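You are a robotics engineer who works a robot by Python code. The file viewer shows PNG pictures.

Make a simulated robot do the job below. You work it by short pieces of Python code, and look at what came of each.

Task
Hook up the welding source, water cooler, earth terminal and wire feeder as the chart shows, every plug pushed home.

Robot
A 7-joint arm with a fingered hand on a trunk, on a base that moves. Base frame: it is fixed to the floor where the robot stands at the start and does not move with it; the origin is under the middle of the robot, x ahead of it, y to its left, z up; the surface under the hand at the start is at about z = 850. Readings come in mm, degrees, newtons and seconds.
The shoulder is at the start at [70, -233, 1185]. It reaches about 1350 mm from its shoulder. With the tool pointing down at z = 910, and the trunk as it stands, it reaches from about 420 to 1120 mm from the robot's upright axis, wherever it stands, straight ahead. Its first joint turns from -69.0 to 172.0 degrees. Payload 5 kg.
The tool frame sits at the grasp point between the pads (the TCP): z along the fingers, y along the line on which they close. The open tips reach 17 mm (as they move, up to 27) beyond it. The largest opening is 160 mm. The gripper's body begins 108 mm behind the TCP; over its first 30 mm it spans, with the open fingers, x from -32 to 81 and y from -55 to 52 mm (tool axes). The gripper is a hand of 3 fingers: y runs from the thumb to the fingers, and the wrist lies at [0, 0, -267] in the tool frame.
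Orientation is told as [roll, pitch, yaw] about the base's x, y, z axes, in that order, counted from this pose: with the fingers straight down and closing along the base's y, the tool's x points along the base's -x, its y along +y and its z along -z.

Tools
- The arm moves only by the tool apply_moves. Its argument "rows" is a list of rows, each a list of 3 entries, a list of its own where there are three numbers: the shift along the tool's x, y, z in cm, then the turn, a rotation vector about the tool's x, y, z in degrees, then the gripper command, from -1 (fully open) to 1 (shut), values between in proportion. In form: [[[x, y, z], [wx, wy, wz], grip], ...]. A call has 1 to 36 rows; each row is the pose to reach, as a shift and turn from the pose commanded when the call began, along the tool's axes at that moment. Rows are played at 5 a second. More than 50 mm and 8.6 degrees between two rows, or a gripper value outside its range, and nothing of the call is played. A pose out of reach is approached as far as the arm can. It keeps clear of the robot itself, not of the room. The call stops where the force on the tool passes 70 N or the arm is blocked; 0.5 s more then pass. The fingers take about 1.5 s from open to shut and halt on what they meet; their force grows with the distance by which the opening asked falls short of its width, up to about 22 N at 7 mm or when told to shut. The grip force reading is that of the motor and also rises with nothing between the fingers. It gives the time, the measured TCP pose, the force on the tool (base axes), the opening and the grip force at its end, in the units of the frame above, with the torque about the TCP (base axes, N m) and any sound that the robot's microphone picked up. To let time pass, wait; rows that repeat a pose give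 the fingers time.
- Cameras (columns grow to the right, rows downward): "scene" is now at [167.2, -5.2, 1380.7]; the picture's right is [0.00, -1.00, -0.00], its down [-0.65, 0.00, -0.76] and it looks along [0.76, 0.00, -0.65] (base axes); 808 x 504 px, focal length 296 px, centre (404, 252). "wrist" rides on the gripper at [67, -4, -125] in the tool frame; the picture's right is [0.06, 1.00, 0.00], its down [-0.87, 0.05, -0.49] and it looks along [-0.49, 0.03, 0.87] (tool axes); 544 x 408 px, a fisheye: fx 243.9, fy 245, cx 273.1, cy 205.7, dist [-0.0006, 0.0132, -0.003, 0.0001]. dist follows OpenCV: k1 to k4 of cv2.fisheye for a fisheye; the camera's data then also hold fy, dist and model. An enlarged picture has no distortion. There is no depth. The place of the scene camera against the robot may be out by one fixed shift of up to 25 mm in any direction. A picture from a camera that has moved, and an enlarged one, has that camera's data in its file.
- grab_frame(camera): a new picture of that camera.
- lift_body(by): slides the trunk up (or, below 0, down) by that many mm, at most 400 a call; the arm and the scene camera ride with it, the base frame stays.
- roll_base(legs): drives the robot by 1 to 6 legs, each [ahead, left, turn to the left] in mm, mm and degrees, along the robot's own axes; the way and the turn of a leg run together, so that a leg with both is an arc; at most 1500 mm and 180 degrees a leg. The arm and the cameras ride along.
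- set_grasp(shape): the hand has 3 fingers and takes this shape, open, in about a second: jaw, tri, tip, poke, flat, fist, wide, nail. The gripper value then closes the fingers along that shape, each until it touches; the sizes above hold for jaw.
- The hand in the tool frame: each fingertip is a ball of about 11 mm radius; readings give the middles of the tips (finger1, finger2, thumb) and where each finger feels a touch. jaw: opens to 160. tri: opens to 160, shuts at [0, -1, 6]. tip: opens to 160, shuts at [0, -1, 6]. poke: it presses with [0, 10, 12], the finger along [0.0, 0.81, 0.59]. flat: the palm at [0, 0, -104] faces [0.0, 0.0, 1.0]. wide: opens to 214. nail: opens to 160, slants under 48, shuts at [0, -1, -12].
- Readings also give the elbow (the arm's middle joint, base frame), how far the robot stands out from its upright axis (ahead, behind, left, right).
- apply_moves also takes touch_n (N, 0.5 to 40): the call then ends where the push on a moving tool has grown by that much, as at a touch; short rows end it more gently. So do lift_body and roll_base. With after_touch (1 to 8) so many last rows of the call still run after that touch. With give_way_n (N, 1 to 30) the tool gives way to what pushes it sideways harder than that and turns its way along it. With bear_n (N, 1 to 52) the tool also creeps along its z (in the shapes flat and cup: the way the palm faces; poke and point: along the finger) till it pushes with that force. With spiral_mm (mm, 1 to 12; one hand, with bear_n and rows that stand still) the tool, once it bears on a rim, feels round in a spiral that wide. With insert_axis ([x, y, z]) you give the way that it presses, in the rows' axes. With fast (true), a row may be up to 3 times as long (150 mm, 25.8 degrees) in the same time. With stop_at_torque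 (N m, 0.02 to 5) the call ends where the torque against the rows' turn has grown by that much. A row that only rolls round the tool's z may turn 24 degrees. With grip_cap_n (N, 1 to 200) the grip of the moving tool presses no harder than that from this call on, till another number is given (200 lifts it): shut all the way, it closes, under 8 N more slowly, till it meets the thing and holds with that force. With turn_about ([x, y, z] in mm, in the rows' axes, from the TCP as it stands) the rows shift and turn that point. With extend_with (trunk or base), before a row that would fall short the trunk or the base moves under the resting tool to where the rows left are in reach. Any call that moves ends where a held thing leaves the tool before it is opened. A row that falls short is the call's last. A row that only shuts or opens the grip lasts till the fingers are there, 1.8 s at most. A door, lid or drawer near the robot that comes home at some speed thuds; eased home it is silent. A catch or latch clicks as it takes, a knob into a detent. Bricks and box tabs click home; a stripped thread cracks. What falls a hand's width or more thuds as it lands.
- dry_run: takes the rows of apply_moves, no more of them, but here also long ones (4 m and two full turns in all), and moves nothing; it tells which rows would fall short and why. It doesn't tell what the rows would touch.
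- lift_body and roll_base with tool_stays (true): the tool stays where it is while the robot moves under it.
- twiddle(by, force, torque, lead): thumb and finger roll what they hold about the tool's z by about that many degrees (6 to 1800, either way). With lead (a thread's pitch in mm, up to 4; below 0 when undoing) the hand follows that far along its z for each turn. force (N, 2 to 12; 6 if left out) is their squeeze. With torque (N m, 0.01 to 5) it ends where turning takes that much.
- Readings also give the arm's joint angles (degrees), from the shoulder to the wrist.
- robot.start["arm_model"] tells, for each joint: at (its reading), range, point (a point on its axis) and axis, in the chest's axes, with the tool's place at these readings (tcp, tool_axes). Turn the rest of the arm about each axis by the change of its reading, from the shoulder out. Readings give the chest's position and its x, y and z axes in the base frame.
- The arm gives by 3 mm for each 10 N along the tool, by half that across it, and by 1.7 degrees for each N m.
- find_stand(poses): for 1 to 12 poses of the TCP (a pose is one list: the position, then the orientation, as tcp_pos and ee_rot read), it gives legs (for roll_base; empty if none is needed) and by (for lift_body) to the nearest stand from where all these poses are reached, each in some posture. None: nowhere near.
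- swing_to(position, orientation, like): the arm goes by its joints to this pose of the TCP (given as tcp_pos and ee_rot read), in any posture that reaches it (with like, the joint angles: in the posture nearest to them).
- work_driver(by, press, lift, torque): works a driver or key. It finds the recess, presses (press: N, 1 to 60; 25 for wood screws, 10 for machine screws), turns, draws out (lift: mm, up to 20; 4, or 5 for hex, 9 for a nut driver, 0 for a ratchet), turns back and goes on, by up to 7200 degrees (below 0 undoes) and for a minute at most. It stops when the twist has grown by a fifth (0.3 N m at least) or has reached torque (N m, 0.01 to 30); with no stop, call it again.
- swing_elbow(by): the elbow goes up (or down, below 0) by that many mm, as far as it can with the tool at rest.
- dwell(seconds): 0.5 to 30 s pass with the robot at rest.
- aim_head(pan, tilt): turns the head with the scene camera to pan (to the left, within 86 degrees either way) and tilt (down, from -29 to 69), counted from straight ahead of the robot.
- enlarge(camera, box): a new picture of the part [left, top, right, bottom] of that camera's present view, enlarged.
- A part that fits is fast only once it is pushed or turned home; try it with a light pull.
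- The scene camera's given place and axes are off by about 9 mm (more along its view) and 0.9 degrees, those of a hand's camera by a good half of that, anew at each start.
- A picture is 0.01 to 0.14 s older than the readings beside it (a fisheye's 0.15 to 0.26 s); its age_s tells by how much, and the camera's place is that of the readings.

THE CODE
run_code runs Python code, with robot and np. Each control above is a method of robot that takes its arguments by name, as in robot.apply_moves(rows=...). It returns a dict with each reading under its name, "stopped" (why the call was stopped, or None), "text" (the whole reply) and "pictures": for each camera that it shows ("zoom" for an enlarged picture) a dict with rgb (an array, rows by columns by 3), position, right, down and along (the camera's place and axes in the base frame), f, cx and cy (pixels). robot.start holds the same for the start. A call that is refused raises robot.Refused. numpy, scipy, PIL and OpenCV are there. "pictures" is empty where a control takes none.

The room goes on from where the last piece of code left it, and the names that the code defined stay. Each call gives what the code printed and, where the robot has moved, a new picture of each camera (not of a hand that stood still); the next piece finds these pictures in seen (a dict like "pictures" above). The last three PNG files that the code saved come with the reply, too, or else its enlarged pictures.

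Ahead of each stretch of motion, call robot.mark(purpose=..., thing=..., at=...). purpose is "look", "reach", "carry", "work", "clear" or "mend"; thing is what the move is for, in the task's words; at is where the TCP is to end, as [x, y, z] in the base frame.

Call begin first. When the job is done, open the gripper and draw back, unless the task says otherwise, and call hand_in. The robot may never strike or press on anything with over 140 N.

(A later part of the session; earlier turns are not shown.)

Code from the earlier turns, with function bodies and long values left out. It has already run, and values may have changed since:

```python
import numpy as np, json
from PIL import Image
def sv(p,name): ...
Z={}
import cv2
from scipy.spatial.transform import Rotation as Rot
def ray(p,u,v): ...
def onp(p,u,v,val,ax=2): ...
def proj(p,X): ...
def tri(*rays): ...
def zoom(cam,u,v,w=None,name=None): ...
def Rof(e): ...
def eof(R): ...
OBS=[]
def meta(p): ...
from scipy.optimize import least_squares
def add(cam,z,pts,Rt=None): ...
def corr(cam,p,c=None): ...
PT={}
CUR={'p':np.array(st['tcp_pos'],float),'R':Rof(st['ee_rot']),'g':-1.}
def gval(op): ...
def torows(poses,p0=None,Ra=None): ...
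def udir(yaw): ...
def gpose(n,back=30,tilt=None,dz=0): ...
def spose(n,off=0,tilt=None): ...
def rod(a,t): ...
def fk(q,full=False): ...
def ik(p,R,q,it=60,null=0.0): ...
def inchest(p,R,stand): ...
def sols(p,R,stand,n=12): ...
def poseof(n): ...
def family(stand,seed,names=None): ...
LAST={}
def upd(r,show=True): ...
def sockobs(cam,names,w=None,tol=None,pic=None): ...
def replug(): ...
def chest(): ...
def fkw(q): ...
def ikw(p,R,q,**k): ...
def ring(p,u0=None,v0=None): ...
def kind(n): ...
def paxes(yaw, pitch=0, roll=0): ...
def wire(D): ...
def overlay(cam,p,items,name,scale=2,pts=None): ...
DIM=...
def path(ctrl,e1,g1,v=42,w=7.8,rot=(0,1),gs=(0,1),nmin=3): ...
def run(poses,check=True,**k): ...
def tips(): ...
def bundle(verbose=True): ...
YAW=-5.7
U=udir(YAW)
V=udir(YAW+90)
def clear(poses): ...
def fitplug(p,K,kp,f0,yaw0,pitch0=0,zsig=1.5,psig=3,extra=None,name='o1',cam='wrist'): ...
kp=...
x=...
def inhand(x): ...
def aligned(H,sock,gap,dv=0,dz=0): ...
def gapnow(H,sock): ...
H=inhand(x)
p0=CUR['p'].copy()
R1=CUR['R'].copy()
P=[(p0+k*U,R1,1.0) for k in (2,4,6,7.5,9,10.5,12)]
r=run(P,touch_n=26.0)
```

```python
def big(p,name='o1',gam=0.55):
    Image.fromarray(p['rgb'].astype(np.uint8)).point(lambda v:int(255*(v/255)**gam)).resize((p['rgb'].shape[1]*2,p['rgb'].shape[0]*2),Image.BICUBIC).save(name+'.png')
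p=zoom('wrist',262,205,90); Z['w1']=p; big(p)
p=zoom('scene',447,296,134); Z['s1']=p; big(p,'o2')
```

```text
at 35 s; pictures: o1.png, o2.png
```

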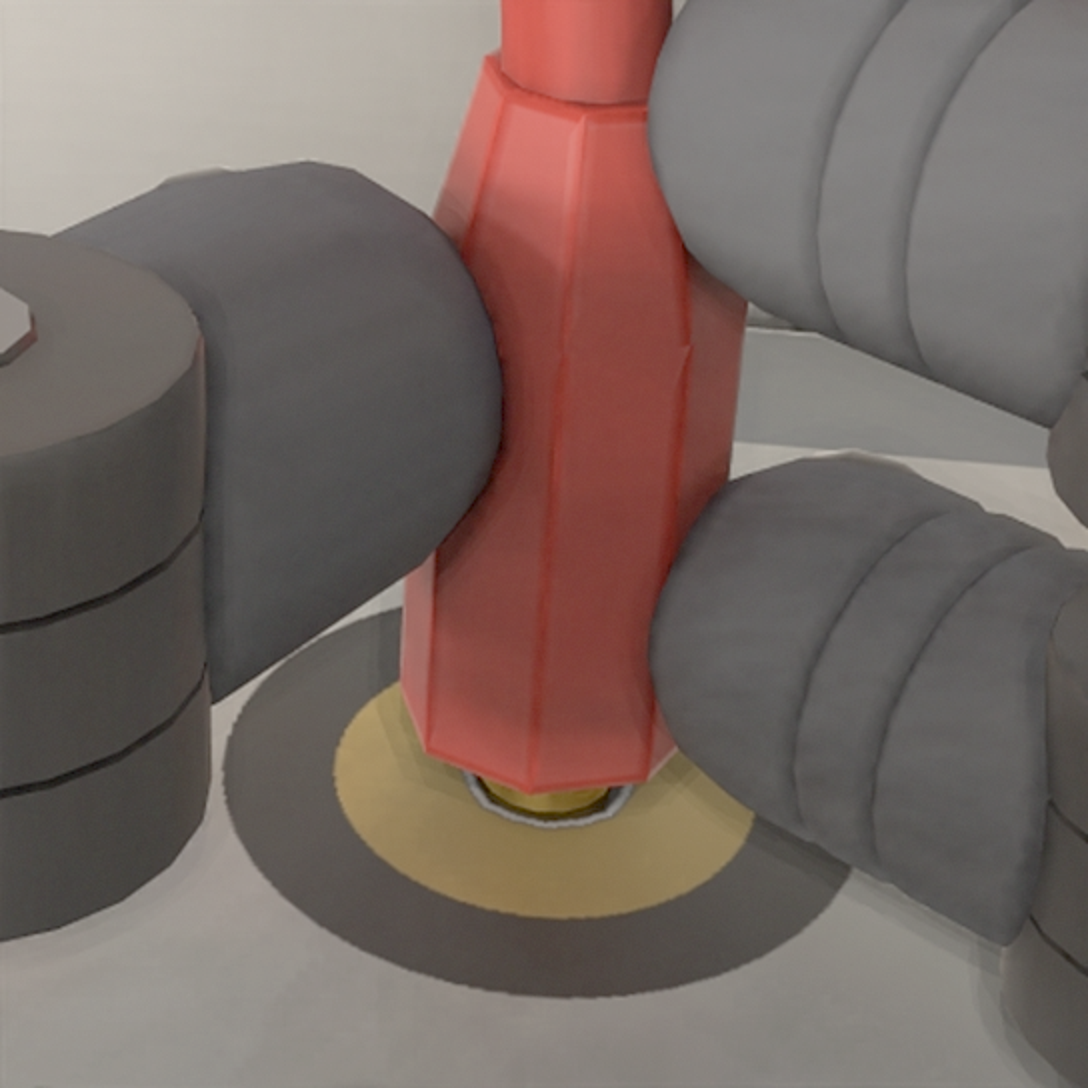

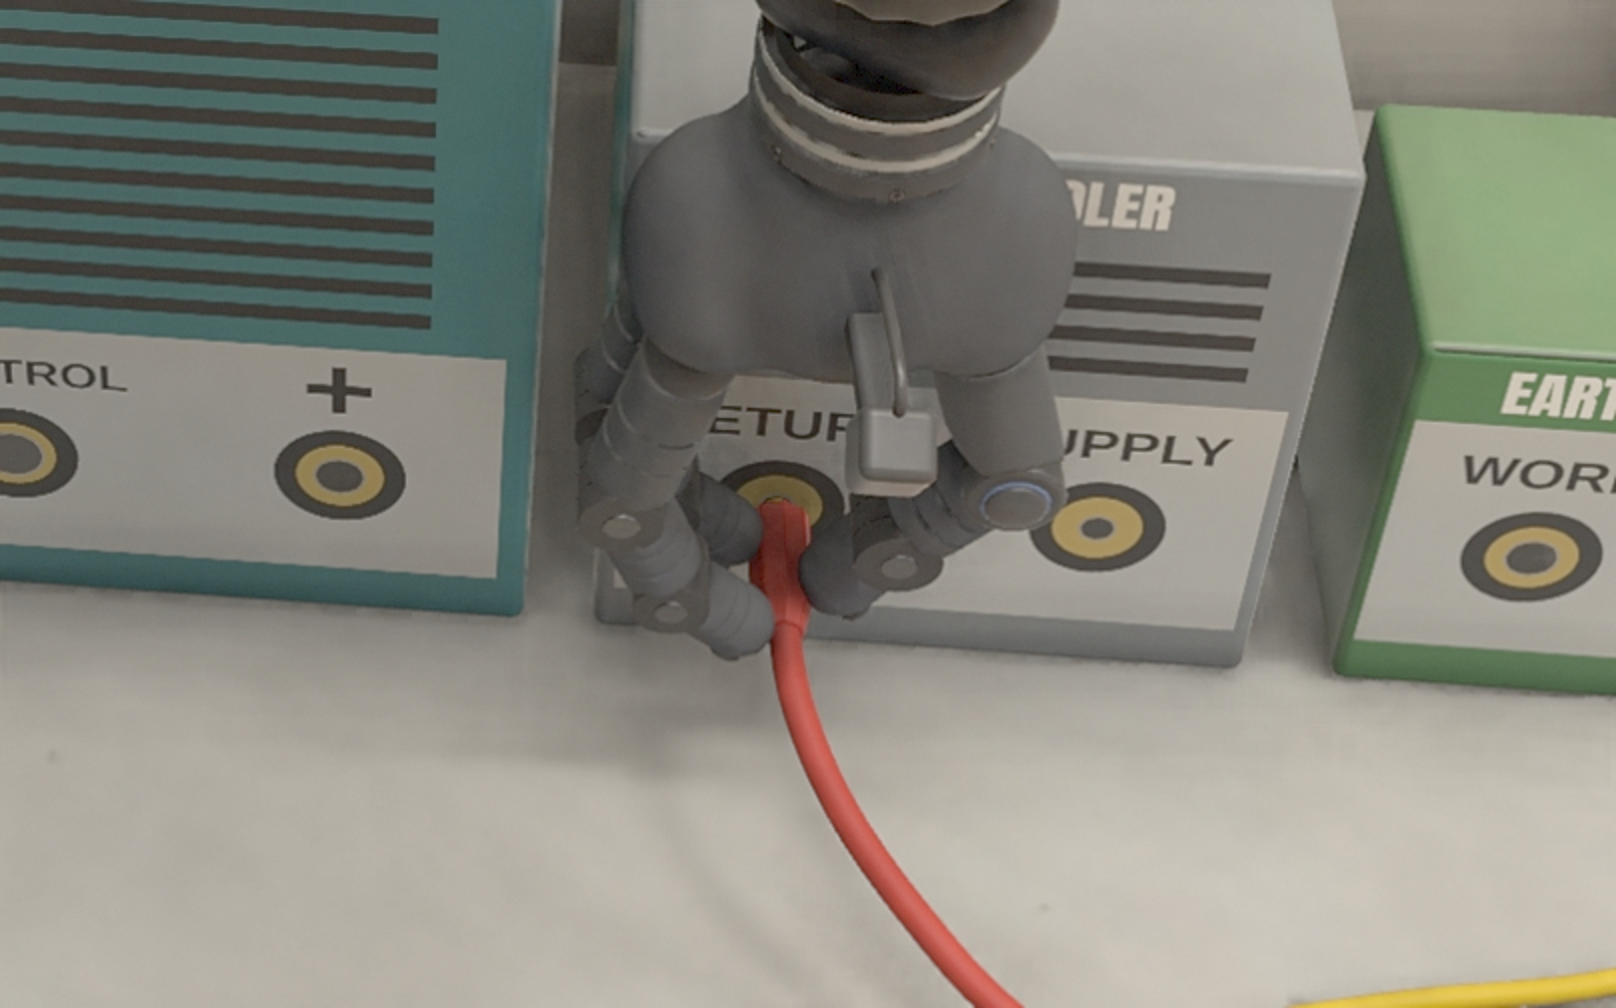

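```python
def fitplug(p,K,kp,f0,yaw0,pitch0=0,zsig=1.5,psig=3,roll0=0,extra=None,name='o1',cam='wrist',insock=None):
    q=corr(cam,p); D=DIM[K]; Wf=wire(D)
    def res(x):
        A=paxes(x[3],x[4],x[5]); out=[]
        for k,uv in kp.items():
            uv=np.array(uv)/2-0.5
            if k=='tip':
                pr=np.array([proj(q,x[:3]+A@w) for w in np.r_[Wf[3],Wf[4]]]); c=pr[:16].mean(0)
                out+=[(c[0]-uv[0])/2,(pr[:,1].max()-uv[1])/6]
            else: out+=list((proj(q,x[:3]+A@Wf[k[0]][k[1]])-uv)/(1.5 if k[0]<2 else 4))
        out+=[(x[2]-f0[2])/zsig,(x[4]-pitch0)/psig,(x[5]-roll0)/30]
        return np.array(out)
    s=least_squares(res,np.r_[f0,yaw0,pitch0,roll0]); x=s.x
    print('fit face',x[:3],'yaw,pitch,roll',x[3:],'cost',round(s.cost,1))
    if name: overlay(cam,p,[(D,x[:3],paxes(*x[3:]))],name,pts=extra)
    return x
def socknow(p,name,uv,cam='wrist'):
    """socket centre seen at uv (2x px), on the fitted front plane"""
    o,d=ray(corr(cam,p),uv[0]/2-.5,uv[1]/2-.5); return o+d*((PT[name]-o)@U)/(d@U)
kp={(0,3):(428,752),(0,2):(533,792),(0,1):(648,780),(0,4):(403,700),(1,2):(566,350),(1,1):(688,347),(2,2):(584,119),(2,3):(505,88)}
for zs in (50,0.5):
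    x=fitplug(Z['w1'],'red',kp,PT['cR']-5*U,YAW,zsig=zs,psig=5,roll0=-25,extra=[PT['cR']])
    d=PT['cR']-x[:3]; print('gap',round(d@U,1),round(d@V,1),round(d[2],1),'face in tool',inhand(x)[0])
print(socknow(Z['w1'],'cR',(548,772)))
```

```text
fit face [845.1 167.5 908.1] yaw,pitch,roll [ -4.5   3.3 -17.6] cost 7.4
gap 4.0 -1.4 3.7 face in tool [-24.    0.4  14.4]
fit face [842.6 167.7 911.2] yaw,pitch,roll [ -4.2   1.3 -17.4] cost 12.1
gap 6.5 -1.3 0.6 face in tool [-21.7   0.5  11.2]
[849.1 167.4 908.9]
at 35 s; pictures: o1.png
```

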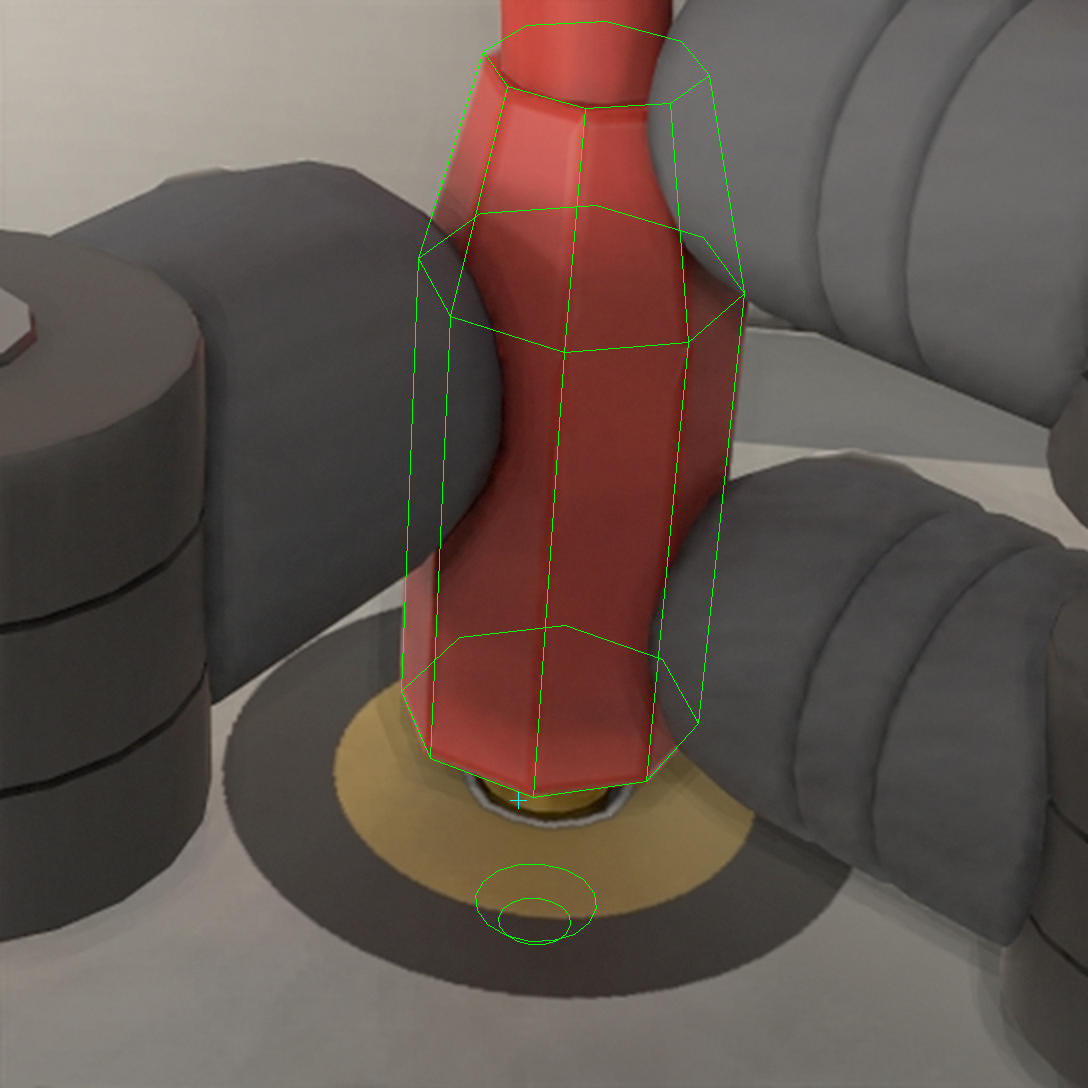

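```python
p0=CUR['p'].copy(); R1=CUR['R'].copy()
pa=p0-4.7*U; pb=p0-(4.7+8)*U+[0,0,-5]; g=gval(22)
robot.mark(purpose='mend',thing='red water hose, left plug in cooler RETURN',at=(p0-8*U+[0,0,-5]).tolist())
r=run([(pa,R1,1.0),(pa,R1,g),(pb,R1,g),(pb,R1,g),(pb,R1,1.0)]); print(r['text'])
p=zoom('wrist',262,215,110); Z['w1']=p; big(p)
```

```text
t 37.8 stop: None | tcp [812.1, 168.6, 917.3] [1.3, -4.7, -3.3] F [-0.3, 2.9, 2.9] T [0.05, 0.07, -0.02] open 10.2 gf 3.3 q [81.0, 32.0, -101.0, 90.0, -71.0, -12.0, 61.0]
clock: 37.8
tcp_pos: [812.1, 168.6, 917.3]
ee_rot: [1.3, -4.7, -3.3]
ft_force: [-0.3, 2.9, 2.9]
mean force: [0.22, 0.57, 0.63]
wrist_torque: [0.05, 0.07, -0.02]
opening: 10.2
gripper_force: 3.3
shape: jaw
fingertips: [[15.0, 12.8, 7.2], [-14.9, 20.7, 5.9], [-0.5, -18.9, 5.0]]
touch: [-, -, [-2.4, -9.3, 8.5]]
joint angles: [80.6, 32.2, -100.7, 90.4, -70.9, -11.9, 60.7]
elbow: [559.9, -180.7, 1398.5]
joints allow a turn about the tool's z of: [110.0, -250.0]
trunk travel left (down, up): [-877.0, 63.0]
robot x, y, heading: [-0.4, 318.7, 0.2]
stands out: [869.0, 280.0, 280.0, 597.0]
chest position: [7.7, 315.0, 1486.2]
chest axes: [[1.0, 0.0042, -0.005], [-0.0042, 1.0, 0.0033], [0.005, -0.0032, 1.0]]
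head pan, tilt: [0.0, 40.2]
at 38 s; pictures: scene, wrist, o1.png
```

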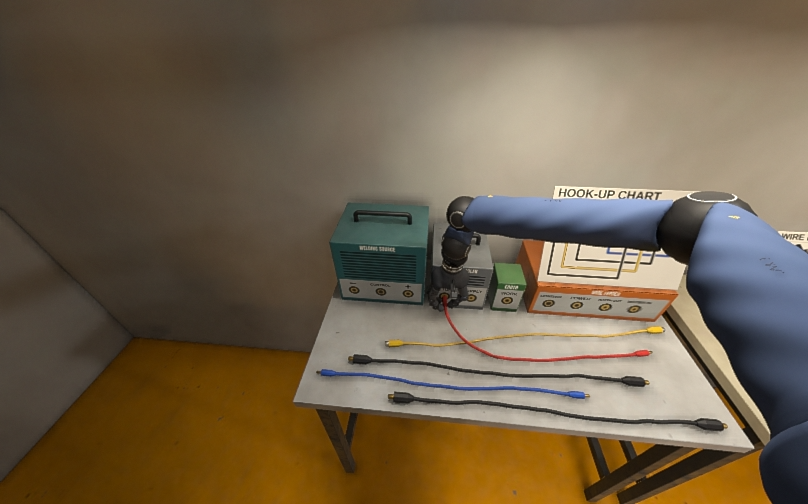

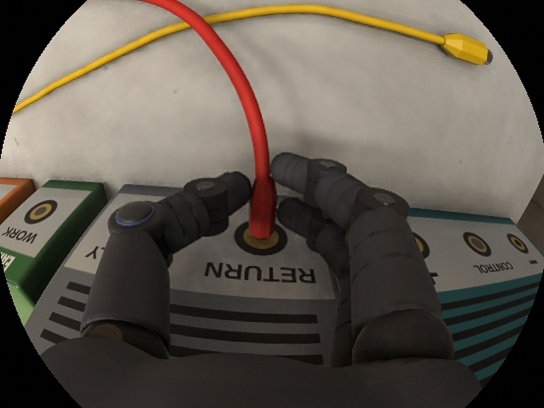

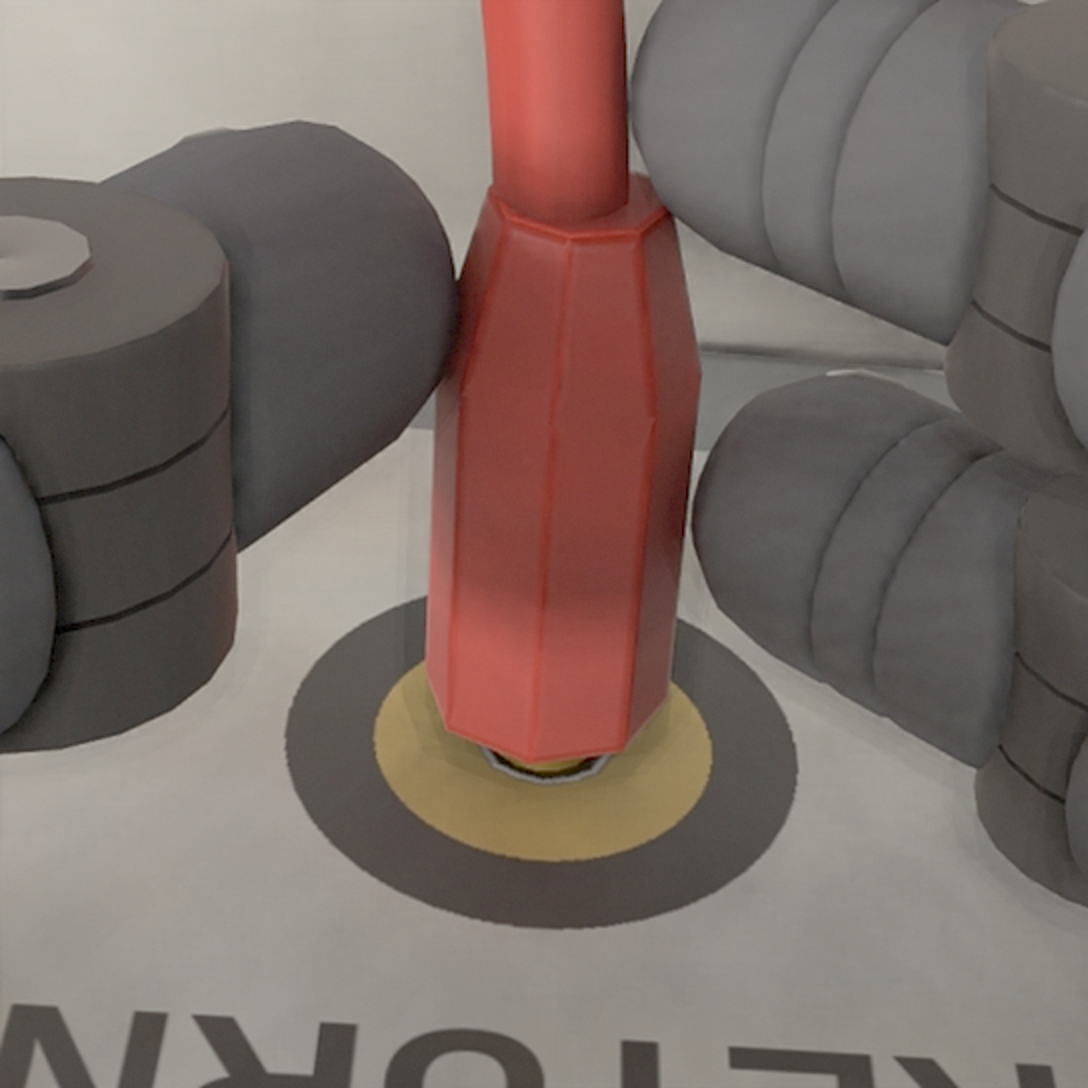

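```python
d=robot.dry_run(rows=[[[0,0,0],[0,0,0],1.0]]); print(d['text'])
p=zoom('wrist',262,215,110); Z['w1']=p; big(p)
```

```text
every row is in reach
fingertips at the last pose, as now bent (base frame): [[799.0, 182.0, 907.0], [829.0, 187.0, 910.0], [812.0, 149.0, 910.0]]
at 38 s; pictures: scene, wrist, o1.png
```

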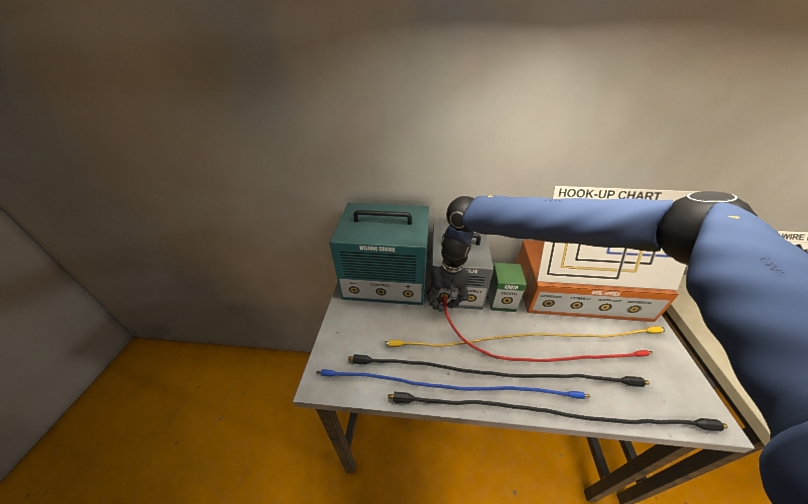

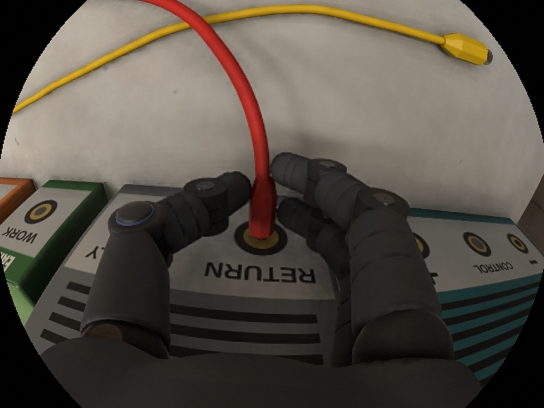

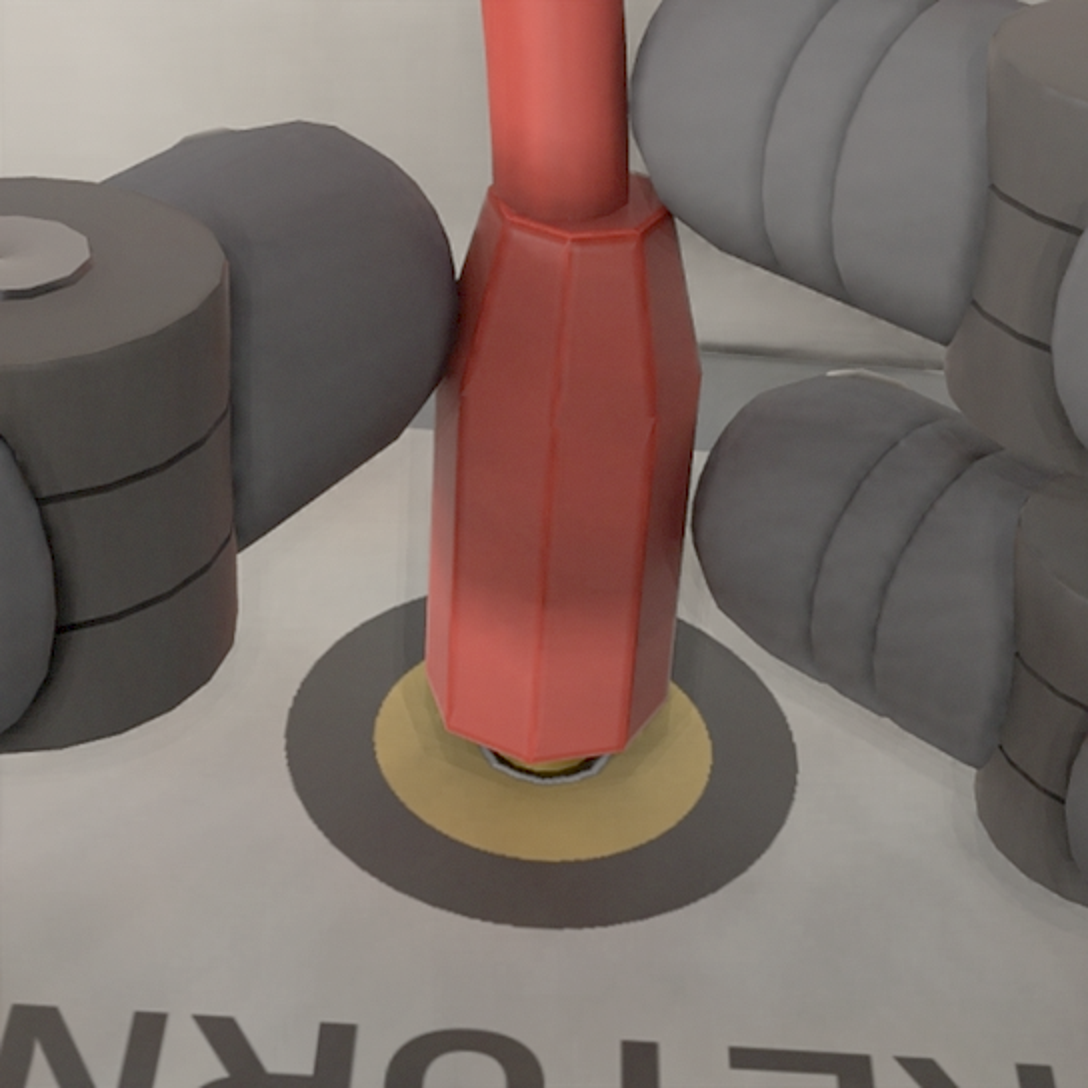

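```python
z=[0,0,0]
r=upd(robot.apply_moves(rows=[[z,z,1.0]]*3)); print(r['fingertips'],r.get('touch'),r.get('mean force'))
p=zoom('wrist',262,215,110); Z['w1']=p; big(p)
```

```text
t 38.6 stop: None | tcp [812.8, 168.6, 915.3] [1.3, -4.7, -3.4] F [-0.6, 1.7, 1.5] T [0.03, 0.03, -0.04] open 8.9 gf 21.6 q [81.0, 32.0, -101.0, 90.0, -71.0, -12.0, 61.0]
[[15.3, 11.6, 6.9], [-15.2, 17.0, 5.7], [0.3, -15.4, 3.5]] [[8.3, 6.1, 7.0], [-14.9, 9.7, 7.2], [-1.5, -7.5, 7.0]] [-0.58, 1.99, 1.97]
at 39 s; pictures: scene, wrist, o1.png
```

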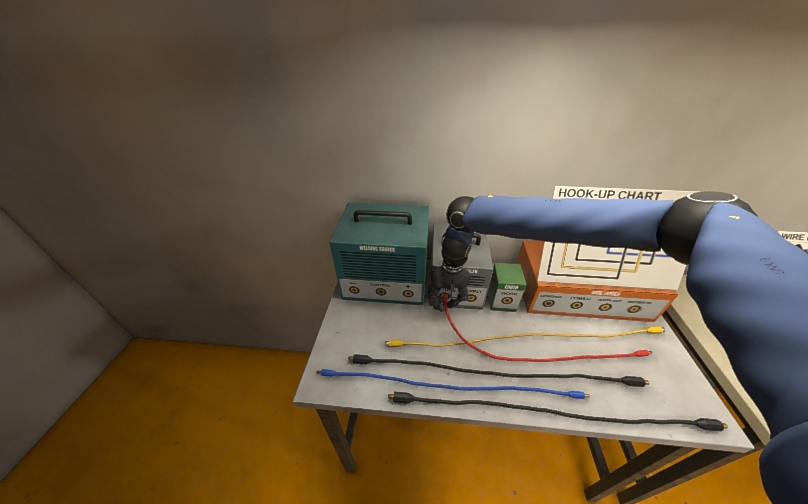

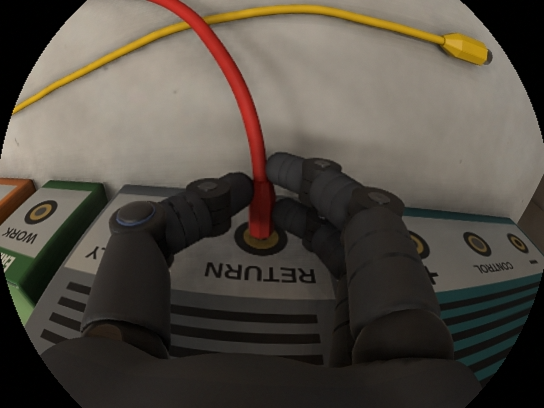

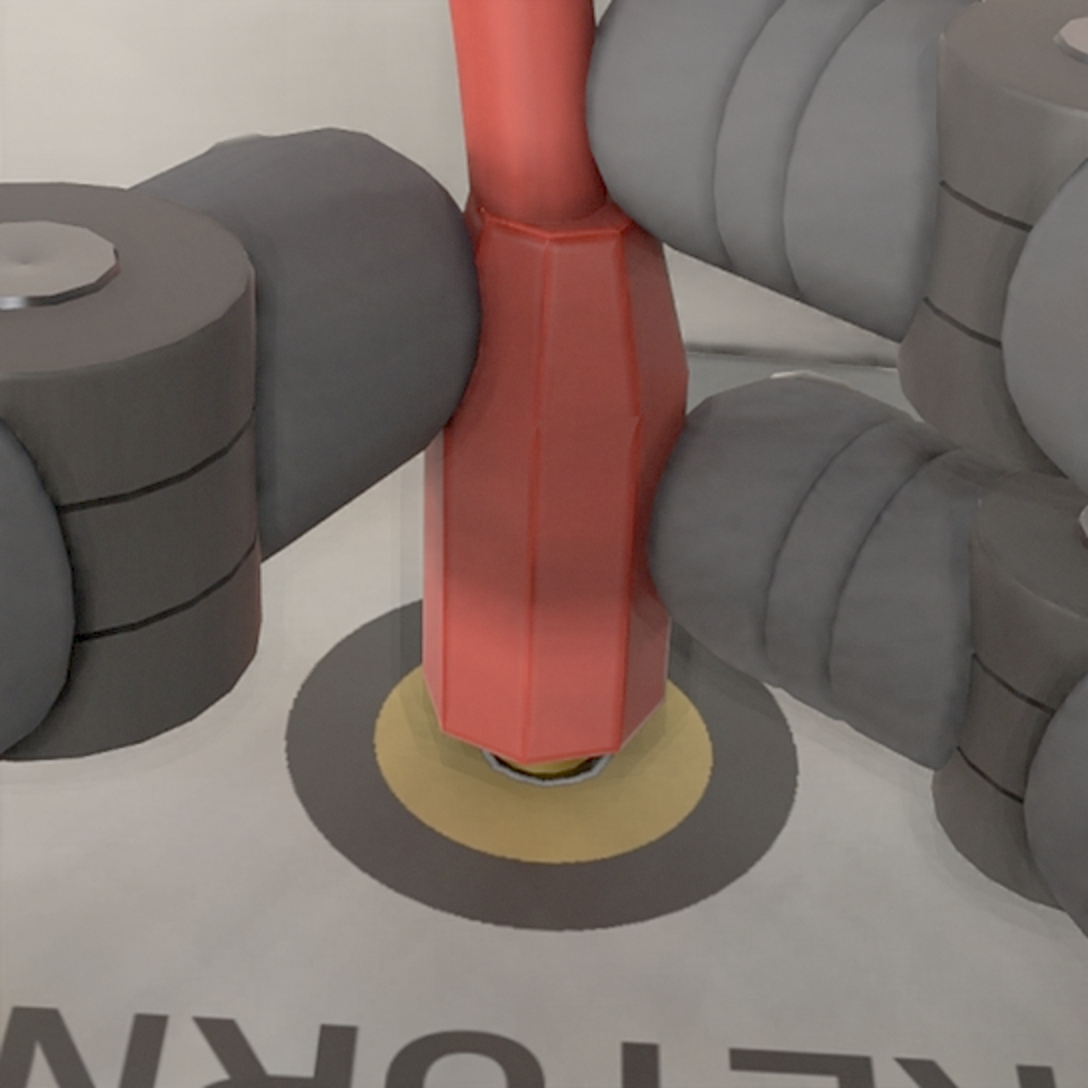

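```python
def rel(steps,g=None,**k):
    """rows as base-frame shifts from the commanded pose"""
    g=CUR['g'] if g is None else g; gs=g if isinstance(g,(list,tuple)) else [g]*len(steps)
    r=robot.apply_moves(rows=[[(CUR['R'].T@np.array(s,float)/10).tolist(),[0,0,0],float(gg)] for s,gg in zip(steps,gs)],**k); CUR['g']=gs[-1]
    upd(r); t=r['text']
    print('  tips',r['fingertips'],'touch',r.get('touch'),'mean',r.get('mean force'),[l for l in t.split('\n') if 'sound' in l or 'click' in l or 'heard' in l])
    return r
robot.mark(purpose='work',thing='red water hose, left plug into cooler RETURN',at=(CUR['p']+5*U).tolist())
r=rel([k*U for k in (2,4,6,8,10,12,12,12)],touch_n=32); print(r['text'])
p=zoom('wrist',262,215,110); Z['w1']=p; big(p)
```

```text
t 40.7 stop: stopped in row 8: the force on the tool changed by as much as was asked; the commanded pose now lies on the row's line, as far along as the tool got | tcp [812.8, 168.7, 914.5] [1.2, -3.9, -3.2] F [-7.3, 1.1, 3.3] T [-0.02, -0.03, -0.1] open 8.9 gf 22.3 q [80.0, 32.0, -100.0, 90.0, -71.0, -11.0, 60.0]
  tips [[15.3, 11.6, 6.9], [-15.2, 17.0, 5.7], [0.3, -15.4, 3.5]] touch [[8.2, 6.4, 6.4], [-15.2, 9.0, 6.9], [-2.0, -8.3, 7.3]] mean [-33.08, 3.65, 5.9] []
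clock: 40.7
tcp_pos: [812.8, 168.7, 914.5]
ee_rot: [1.2, -3.9, -3.2]
ft_force: [-7.3, 1.1, 3.3]
mean force: [-33.08, 3.65, 5.9]
wrist_torque: [-0.02, -0.03, -0.1]
opening: 8.9
gripper_force: 22.3
shape: jaw
fingertips: [[15.3, 11.6, 6.9], [-15.2, 17.0, 5.7], [0.3, -15.4, 3.5]]
touch: [[8.2, 6.4, 6.4], [-15.2, 9.0, 6.9], [-2.0, -8.3, 7.3]]
joint angles: [80.4, 31.9, -100.5, 89.5, -71.4, -11.1, 60.1]
elbow: [562.4, -178.3, 1394.4]
joints allow a turn about the tool's z of: [110.0, -250.0]
trunk travel left (down, up): [-877.0, 63.0]
robot x, y, heading: [-0.1, 318.7, 0.2]
stands out: [874.0, 280.0, 280.0, 594.0]
chest position: [5.7, 314.8, 1486.1]
chest axes: [[1.0, 0.0042, -0.0042], [-0.0042, 1.0, 0.0034], [0.0042, -0.0034, 1.0]]
head pan, tilt: [0.0, 40.2]
stopped in row 8: the force on the tool changed by as much as was asked; the commanded pose now lies on the row's line, as far along as the tool got
at 41 s; pictures: scene, wrist, o1.png
```

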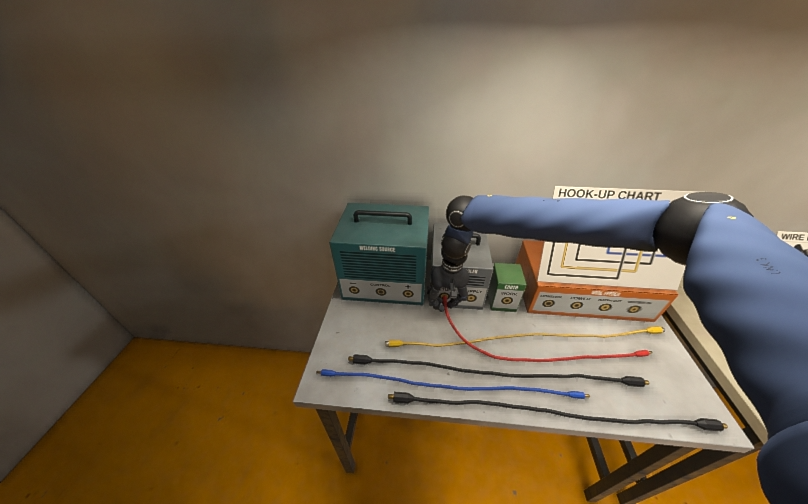

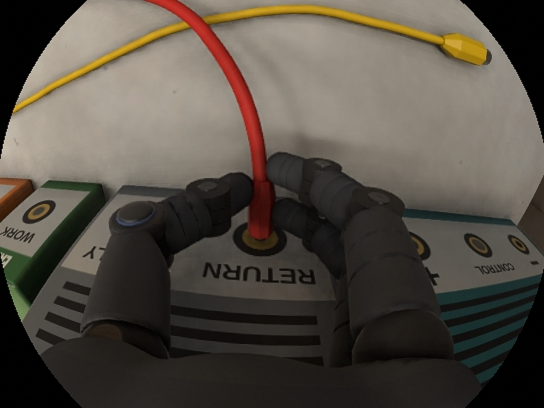

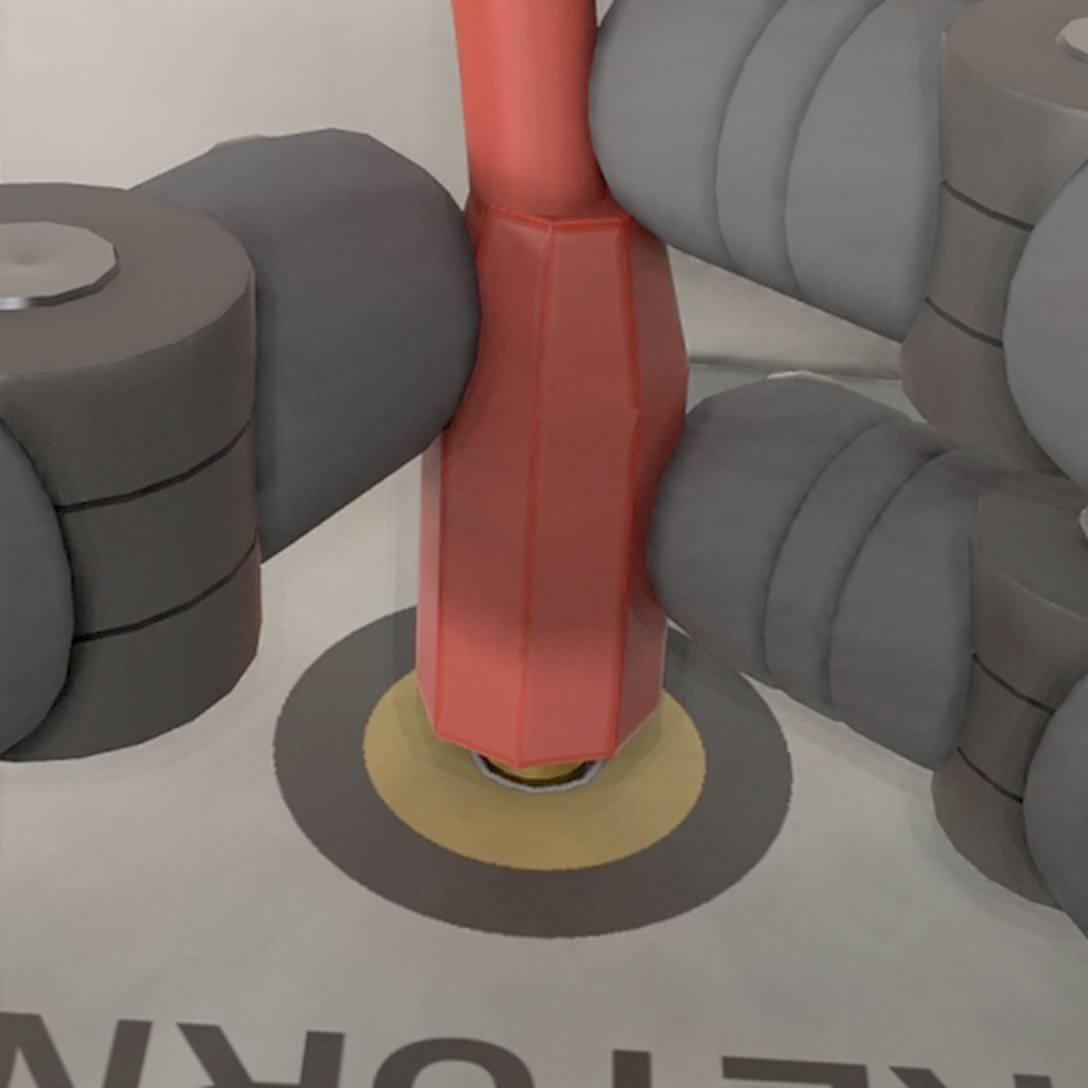

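```python
def ringpts(p,lo=0.42):
    im=np.asarray(p['rgb']).astype(np.float32); g=cv2.GaussianBlur(im,(0,0),1.0)
    y=(g[...,0]+g[...,1])/2-g[...,2]; s=y/(g.sum(2)/3+10)
    m=((s>lo)&(g[...,1]>0.62*g[...,0])&(y>10)).astype(np.uint8)
    n,lab,stt,_=cv2.connectedComponentsWithStats(m); m=(lab==1+np.argmax(stt[1:,4])).astype(np.uint8)
    c=max(cv2.findContours(m,cv2.RETR_EXTERNAL,cv2.CHAIN_APPROX_NONE)[0],key=len)[:,0].astype(float)
    return c
def fitring(p,name,R=None,cam='wrist'):
    """3-D centre of the brass ring from its visible outer edge"""
    q=corr(cam,p); c=ringpts(p); D=np.array([ray(q,u,v)[1] for u,v in c]); o=q['position']
    hull=cv2.convexHull(c.astype(np.float32)); keep=np.array([abs(cv2.pointPolygonTest(hull,(float(u),float(v)),True))<1.2 for u,v in c]); D=D[keep]
    def res(x):
        C=x[:3]; X=o+D*(((C-o)@U)/(D@U))[:,None]; r=np.linalg.norm(X-C,axis=1)-x[3]
        return np.r_[r/0.1,((C-PT[name])@U/0.05 if R is None else (x[3]-R)/0.001)]
    s=least_squares(res,np.r_[PT[name],11.5],loss='cauchy'); return s.x[:3],s.x[3],int(keep.sum())
print(fitring(Z['w1'],'cR'))
for o in OBS:
    if o[0]=='wrist' and o[1]=='cR': print(np.round(o[2]['position']))
def gapfit(p,K,kp,C,roll0=0,name='o1'):
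    q=corr('wrist',p); D=DIM[K]; Wf=wire(D)
    def pose(x):
        A=paxes(x[1],x[2],x[3]); return C+x[4]*V+[0,0,x[5]]-A[:,0]*x[0],A
    def res(x):
        f,A=pose(x); out=[]
        for k,uv in kp.items(): out+=list((proj(q,f+A@Wf[k[0]][k[1]])-(np.array(uv)/2-.5))/(1.5 if k[0]<2 else 4))
        return np.r_[out,x[4]/0.3,x[5]/0.2,x[2]/3]
    s=least_squares(res,[4,YAW,0,roll0,0,0]); f,A=pose(s.x)
    print('gap %.1f yaw %.1f pitch %.1f roll %.1f'%tuple(s.x[:4]),'cost',round(s.cost,1))
    if name: overlay('wrist',p,[(D,f,A)],name,pts=[C])
    return s.x
C,Rr,_=fitring(Z['w1'],'cR')
kp={(0,3):(436,737),(0,2):(520,767),(0,1):(614,756),(0,0):(662,700),(1,2):(540,422),(1,1):(639,410),(2,2):(551,226),(2,1):(626,221)}
gapfit(Z['w1'],'red',kp,C,-20)
```

```text
(array([849.1, 166.9, 909.5]), np.float64(12.605833439005911), 286)
[ 472.   80. 1647.]
[ 667.   89. 1165.]
[742. 129. 987.]
[ 709.  169. 1042.]
gap 5.6 yaw -3.6 pitch 2.1 roll -16.5 cost 7.0
at 41 s; pictures: o1.png
```

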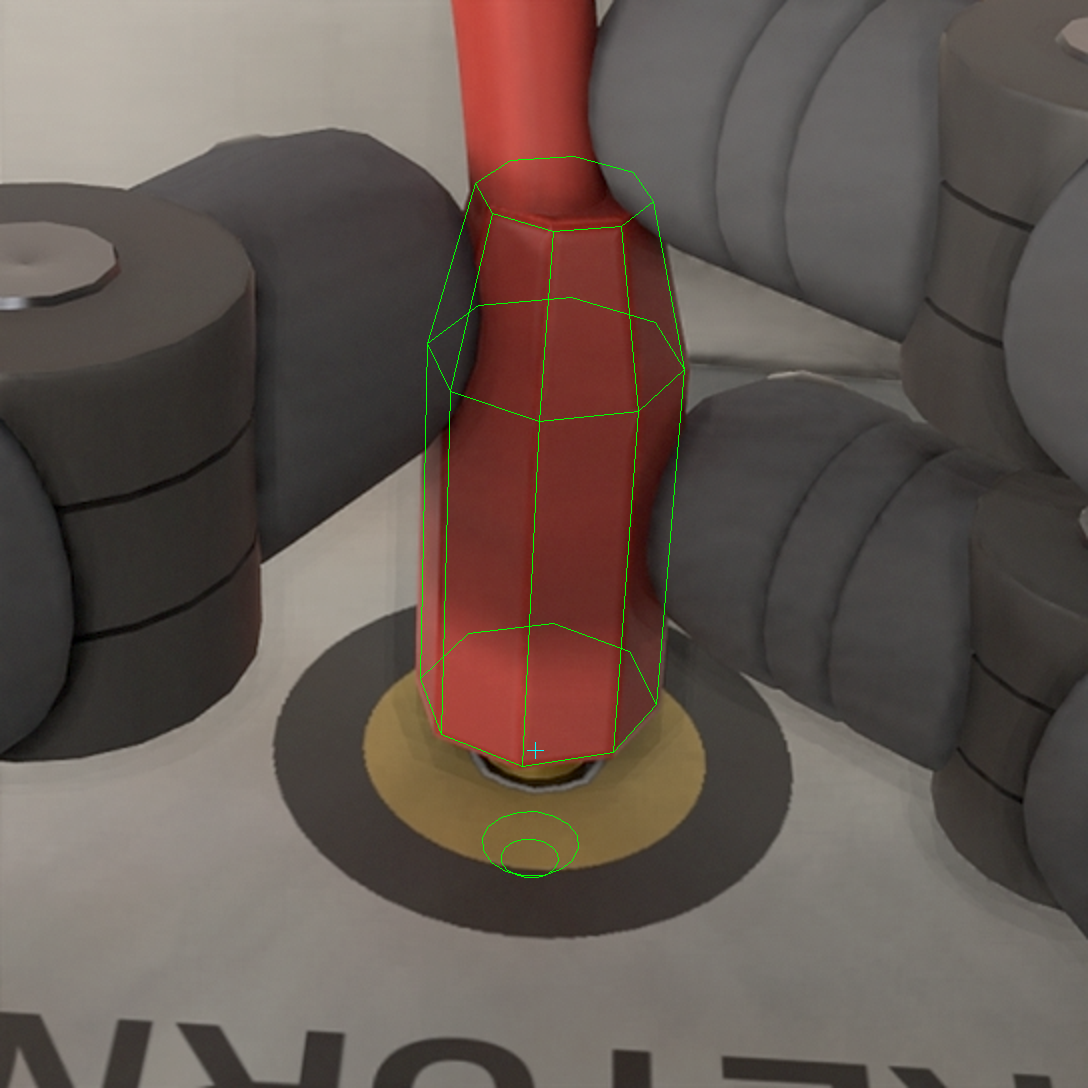

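```python
robot.mark(purpose='work',thing='red water hose, left plug: light pull',at=(CUR['p']-1*U).tolist())
r=rel([-k*U for k in (2,4,5.5,5.5,5.5,5.5)])
p=zoom('wrist',262,215,110); Z['w1']=p; big(p)
```

```text
t 41.9 stop: None | tcp [812.4, 167.8, 915.9] [1.3, -4.2, -3.1] F [7.5, 0.5, 2.2] T [0.01, -0.07, -0.06] open 8.9 gf 21.7 q [80.0, 32.0, -100.0, 90.0, -71.0, -12.0, 60.0]
  tips [[15.3, 11.6, 6.9], [-15.2, 17.0, 5.7], [0.3, -15.4, 3.5]] touch [[6.7, 6.9, 7.3], [-15.0, 9.7, 7.7], [-1.4, -8.1, 7.1]] mean [7.26, 0.58, 2.0] []
at 42 s; pictures: scene, wrist, o1.png
```

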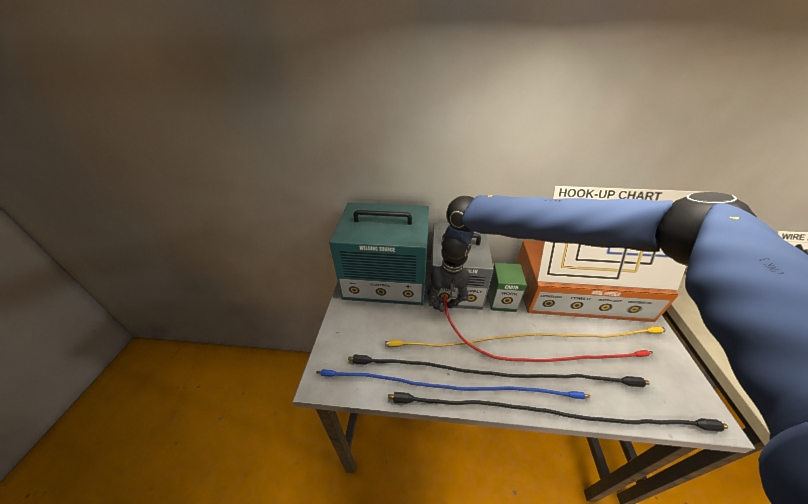

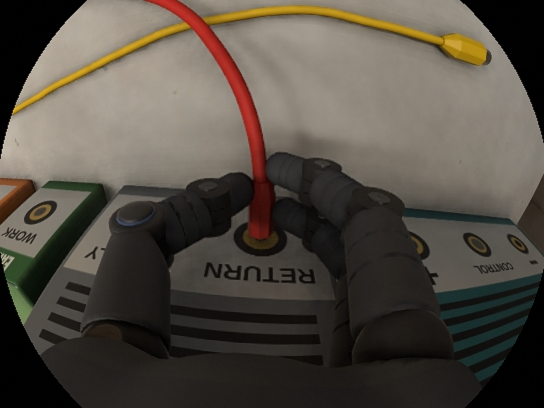

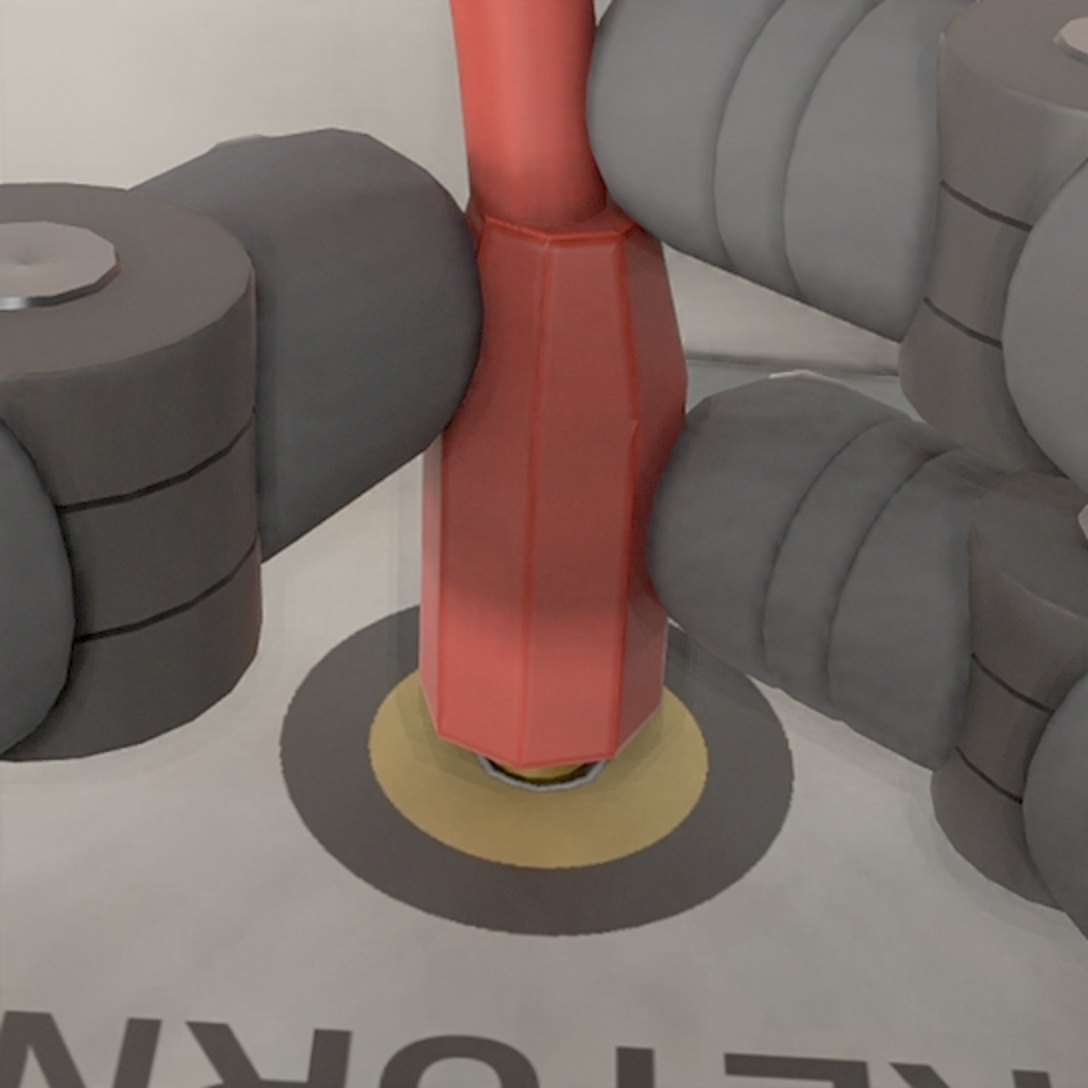

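```python
def pinload(C,depth=5):
    F=np.array(LAST.get('mean force') or LAST['ft_force']); r=(C+depth*U-CUR['p'])/1000
    M=np.array(LAST['wrist_torque'])-np.cross(r,F)
    print('  axial %.1f left %.1f up %.1f | moment roll %.2f pitch(down+) %.2f yaw %.2f'%(F@U,F@V,F[2],M@U,M@V,M[2]))
C=fitring(Z['w1'],'cR')[0]; pinload(C)
Rt=CUR['R']; piv=Rt.T@(C+3*U-CUR['p'])
rv=Rt.T@(np.array([0,0,-2.5])+2.0*V)
rows=[[(Rt.T@(k*U+[0,0,dz])/10).tolist(),(rv*a).tolist(),1.0] for k,a,dz in [(3,0.4,0),(6,0.8,0.2),(9,1,0.4),(11,1,0.6),(12,1,0.7),(12,1,0.7),(12,1,0.7),(12,1,0.7)]]
robot.mark(purpose='work',thing='red water hose, left plug into cooler RETURN',at=(CUR['p']+3*U).tolist())
r=upd(robot.apply_moves(rows=rows,turn_about=piv.tolist())); print(r['text']); pinload(C)
p=zoom('wrist',262,215,110); Z['w1']=p; big(p)
```

```text
axial 7.2 left 1.3 up 2.0 | moment roll 0.00 pitch(down+) 0.06 yaw -0.09
t 43.6 stop: None | tcp [817.4, 169.4, 917.4] [1.1, -1.6, -5.5] F [-14.6, -0.9, 2.6] T [0.02, 0.01, -0.06] open 8.9 gf 21.9 q [80.0, 31.0, -100.0, 87.0, -73.0, -9.0, 61.0]
clock: 43.6
tcp_pos: [817.4, 169.4, 917.4]
ee_rot: [1.1, -1.6, -5.5]
ft_force: [-14.6, -0.9, 2.6]
mean force: [-15.77, -0.32, 2.63]
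wrist_torque: [0.02, 0.01, -0.06]
opening: 8.9
gripper_force: 21.9
shape: jaw
fingertips: [[15.3, 11.6, 6.9], [-15.2, 17.0, 5.7], [0.3, -15.4, 3.5]]
touch: [[7.4, 6.2, 7.4], [-14.8, 9.3, 7.0], [-2.2, -8.1, 7.4]]
joint angles: [80.3, 30.8, -99.8, 86.8, -72.9, -8.7, 61.2]
elbow: [565.3, -168.0, 1395.1]
joints allow a turn about the tool's z of: [110.0, -250.0]
trunk travel left (down, up): [-877.0, 63.0]
robot x, y, heading: [-0.4, 318.7, 0.2]
stands out: [888.0, 280.0, 280.0, 585.0]
chest position: [4.9, 314.3, 1485.6]
chest axes: [[1.0, 0.0041, -0.0036], [-0.0041, 1.0, 0.0035], [0.0036, -0.0035, 1.0]]
head pan, tilt: [0.0, 40.2]
heard: snap
  axial -15.7 left -1.9 up 2.6 | moment roll 0.03 pitch(down+) -0.02 yaw -0.00
at 44 s; pictures: scene, wrist, o1.png
```

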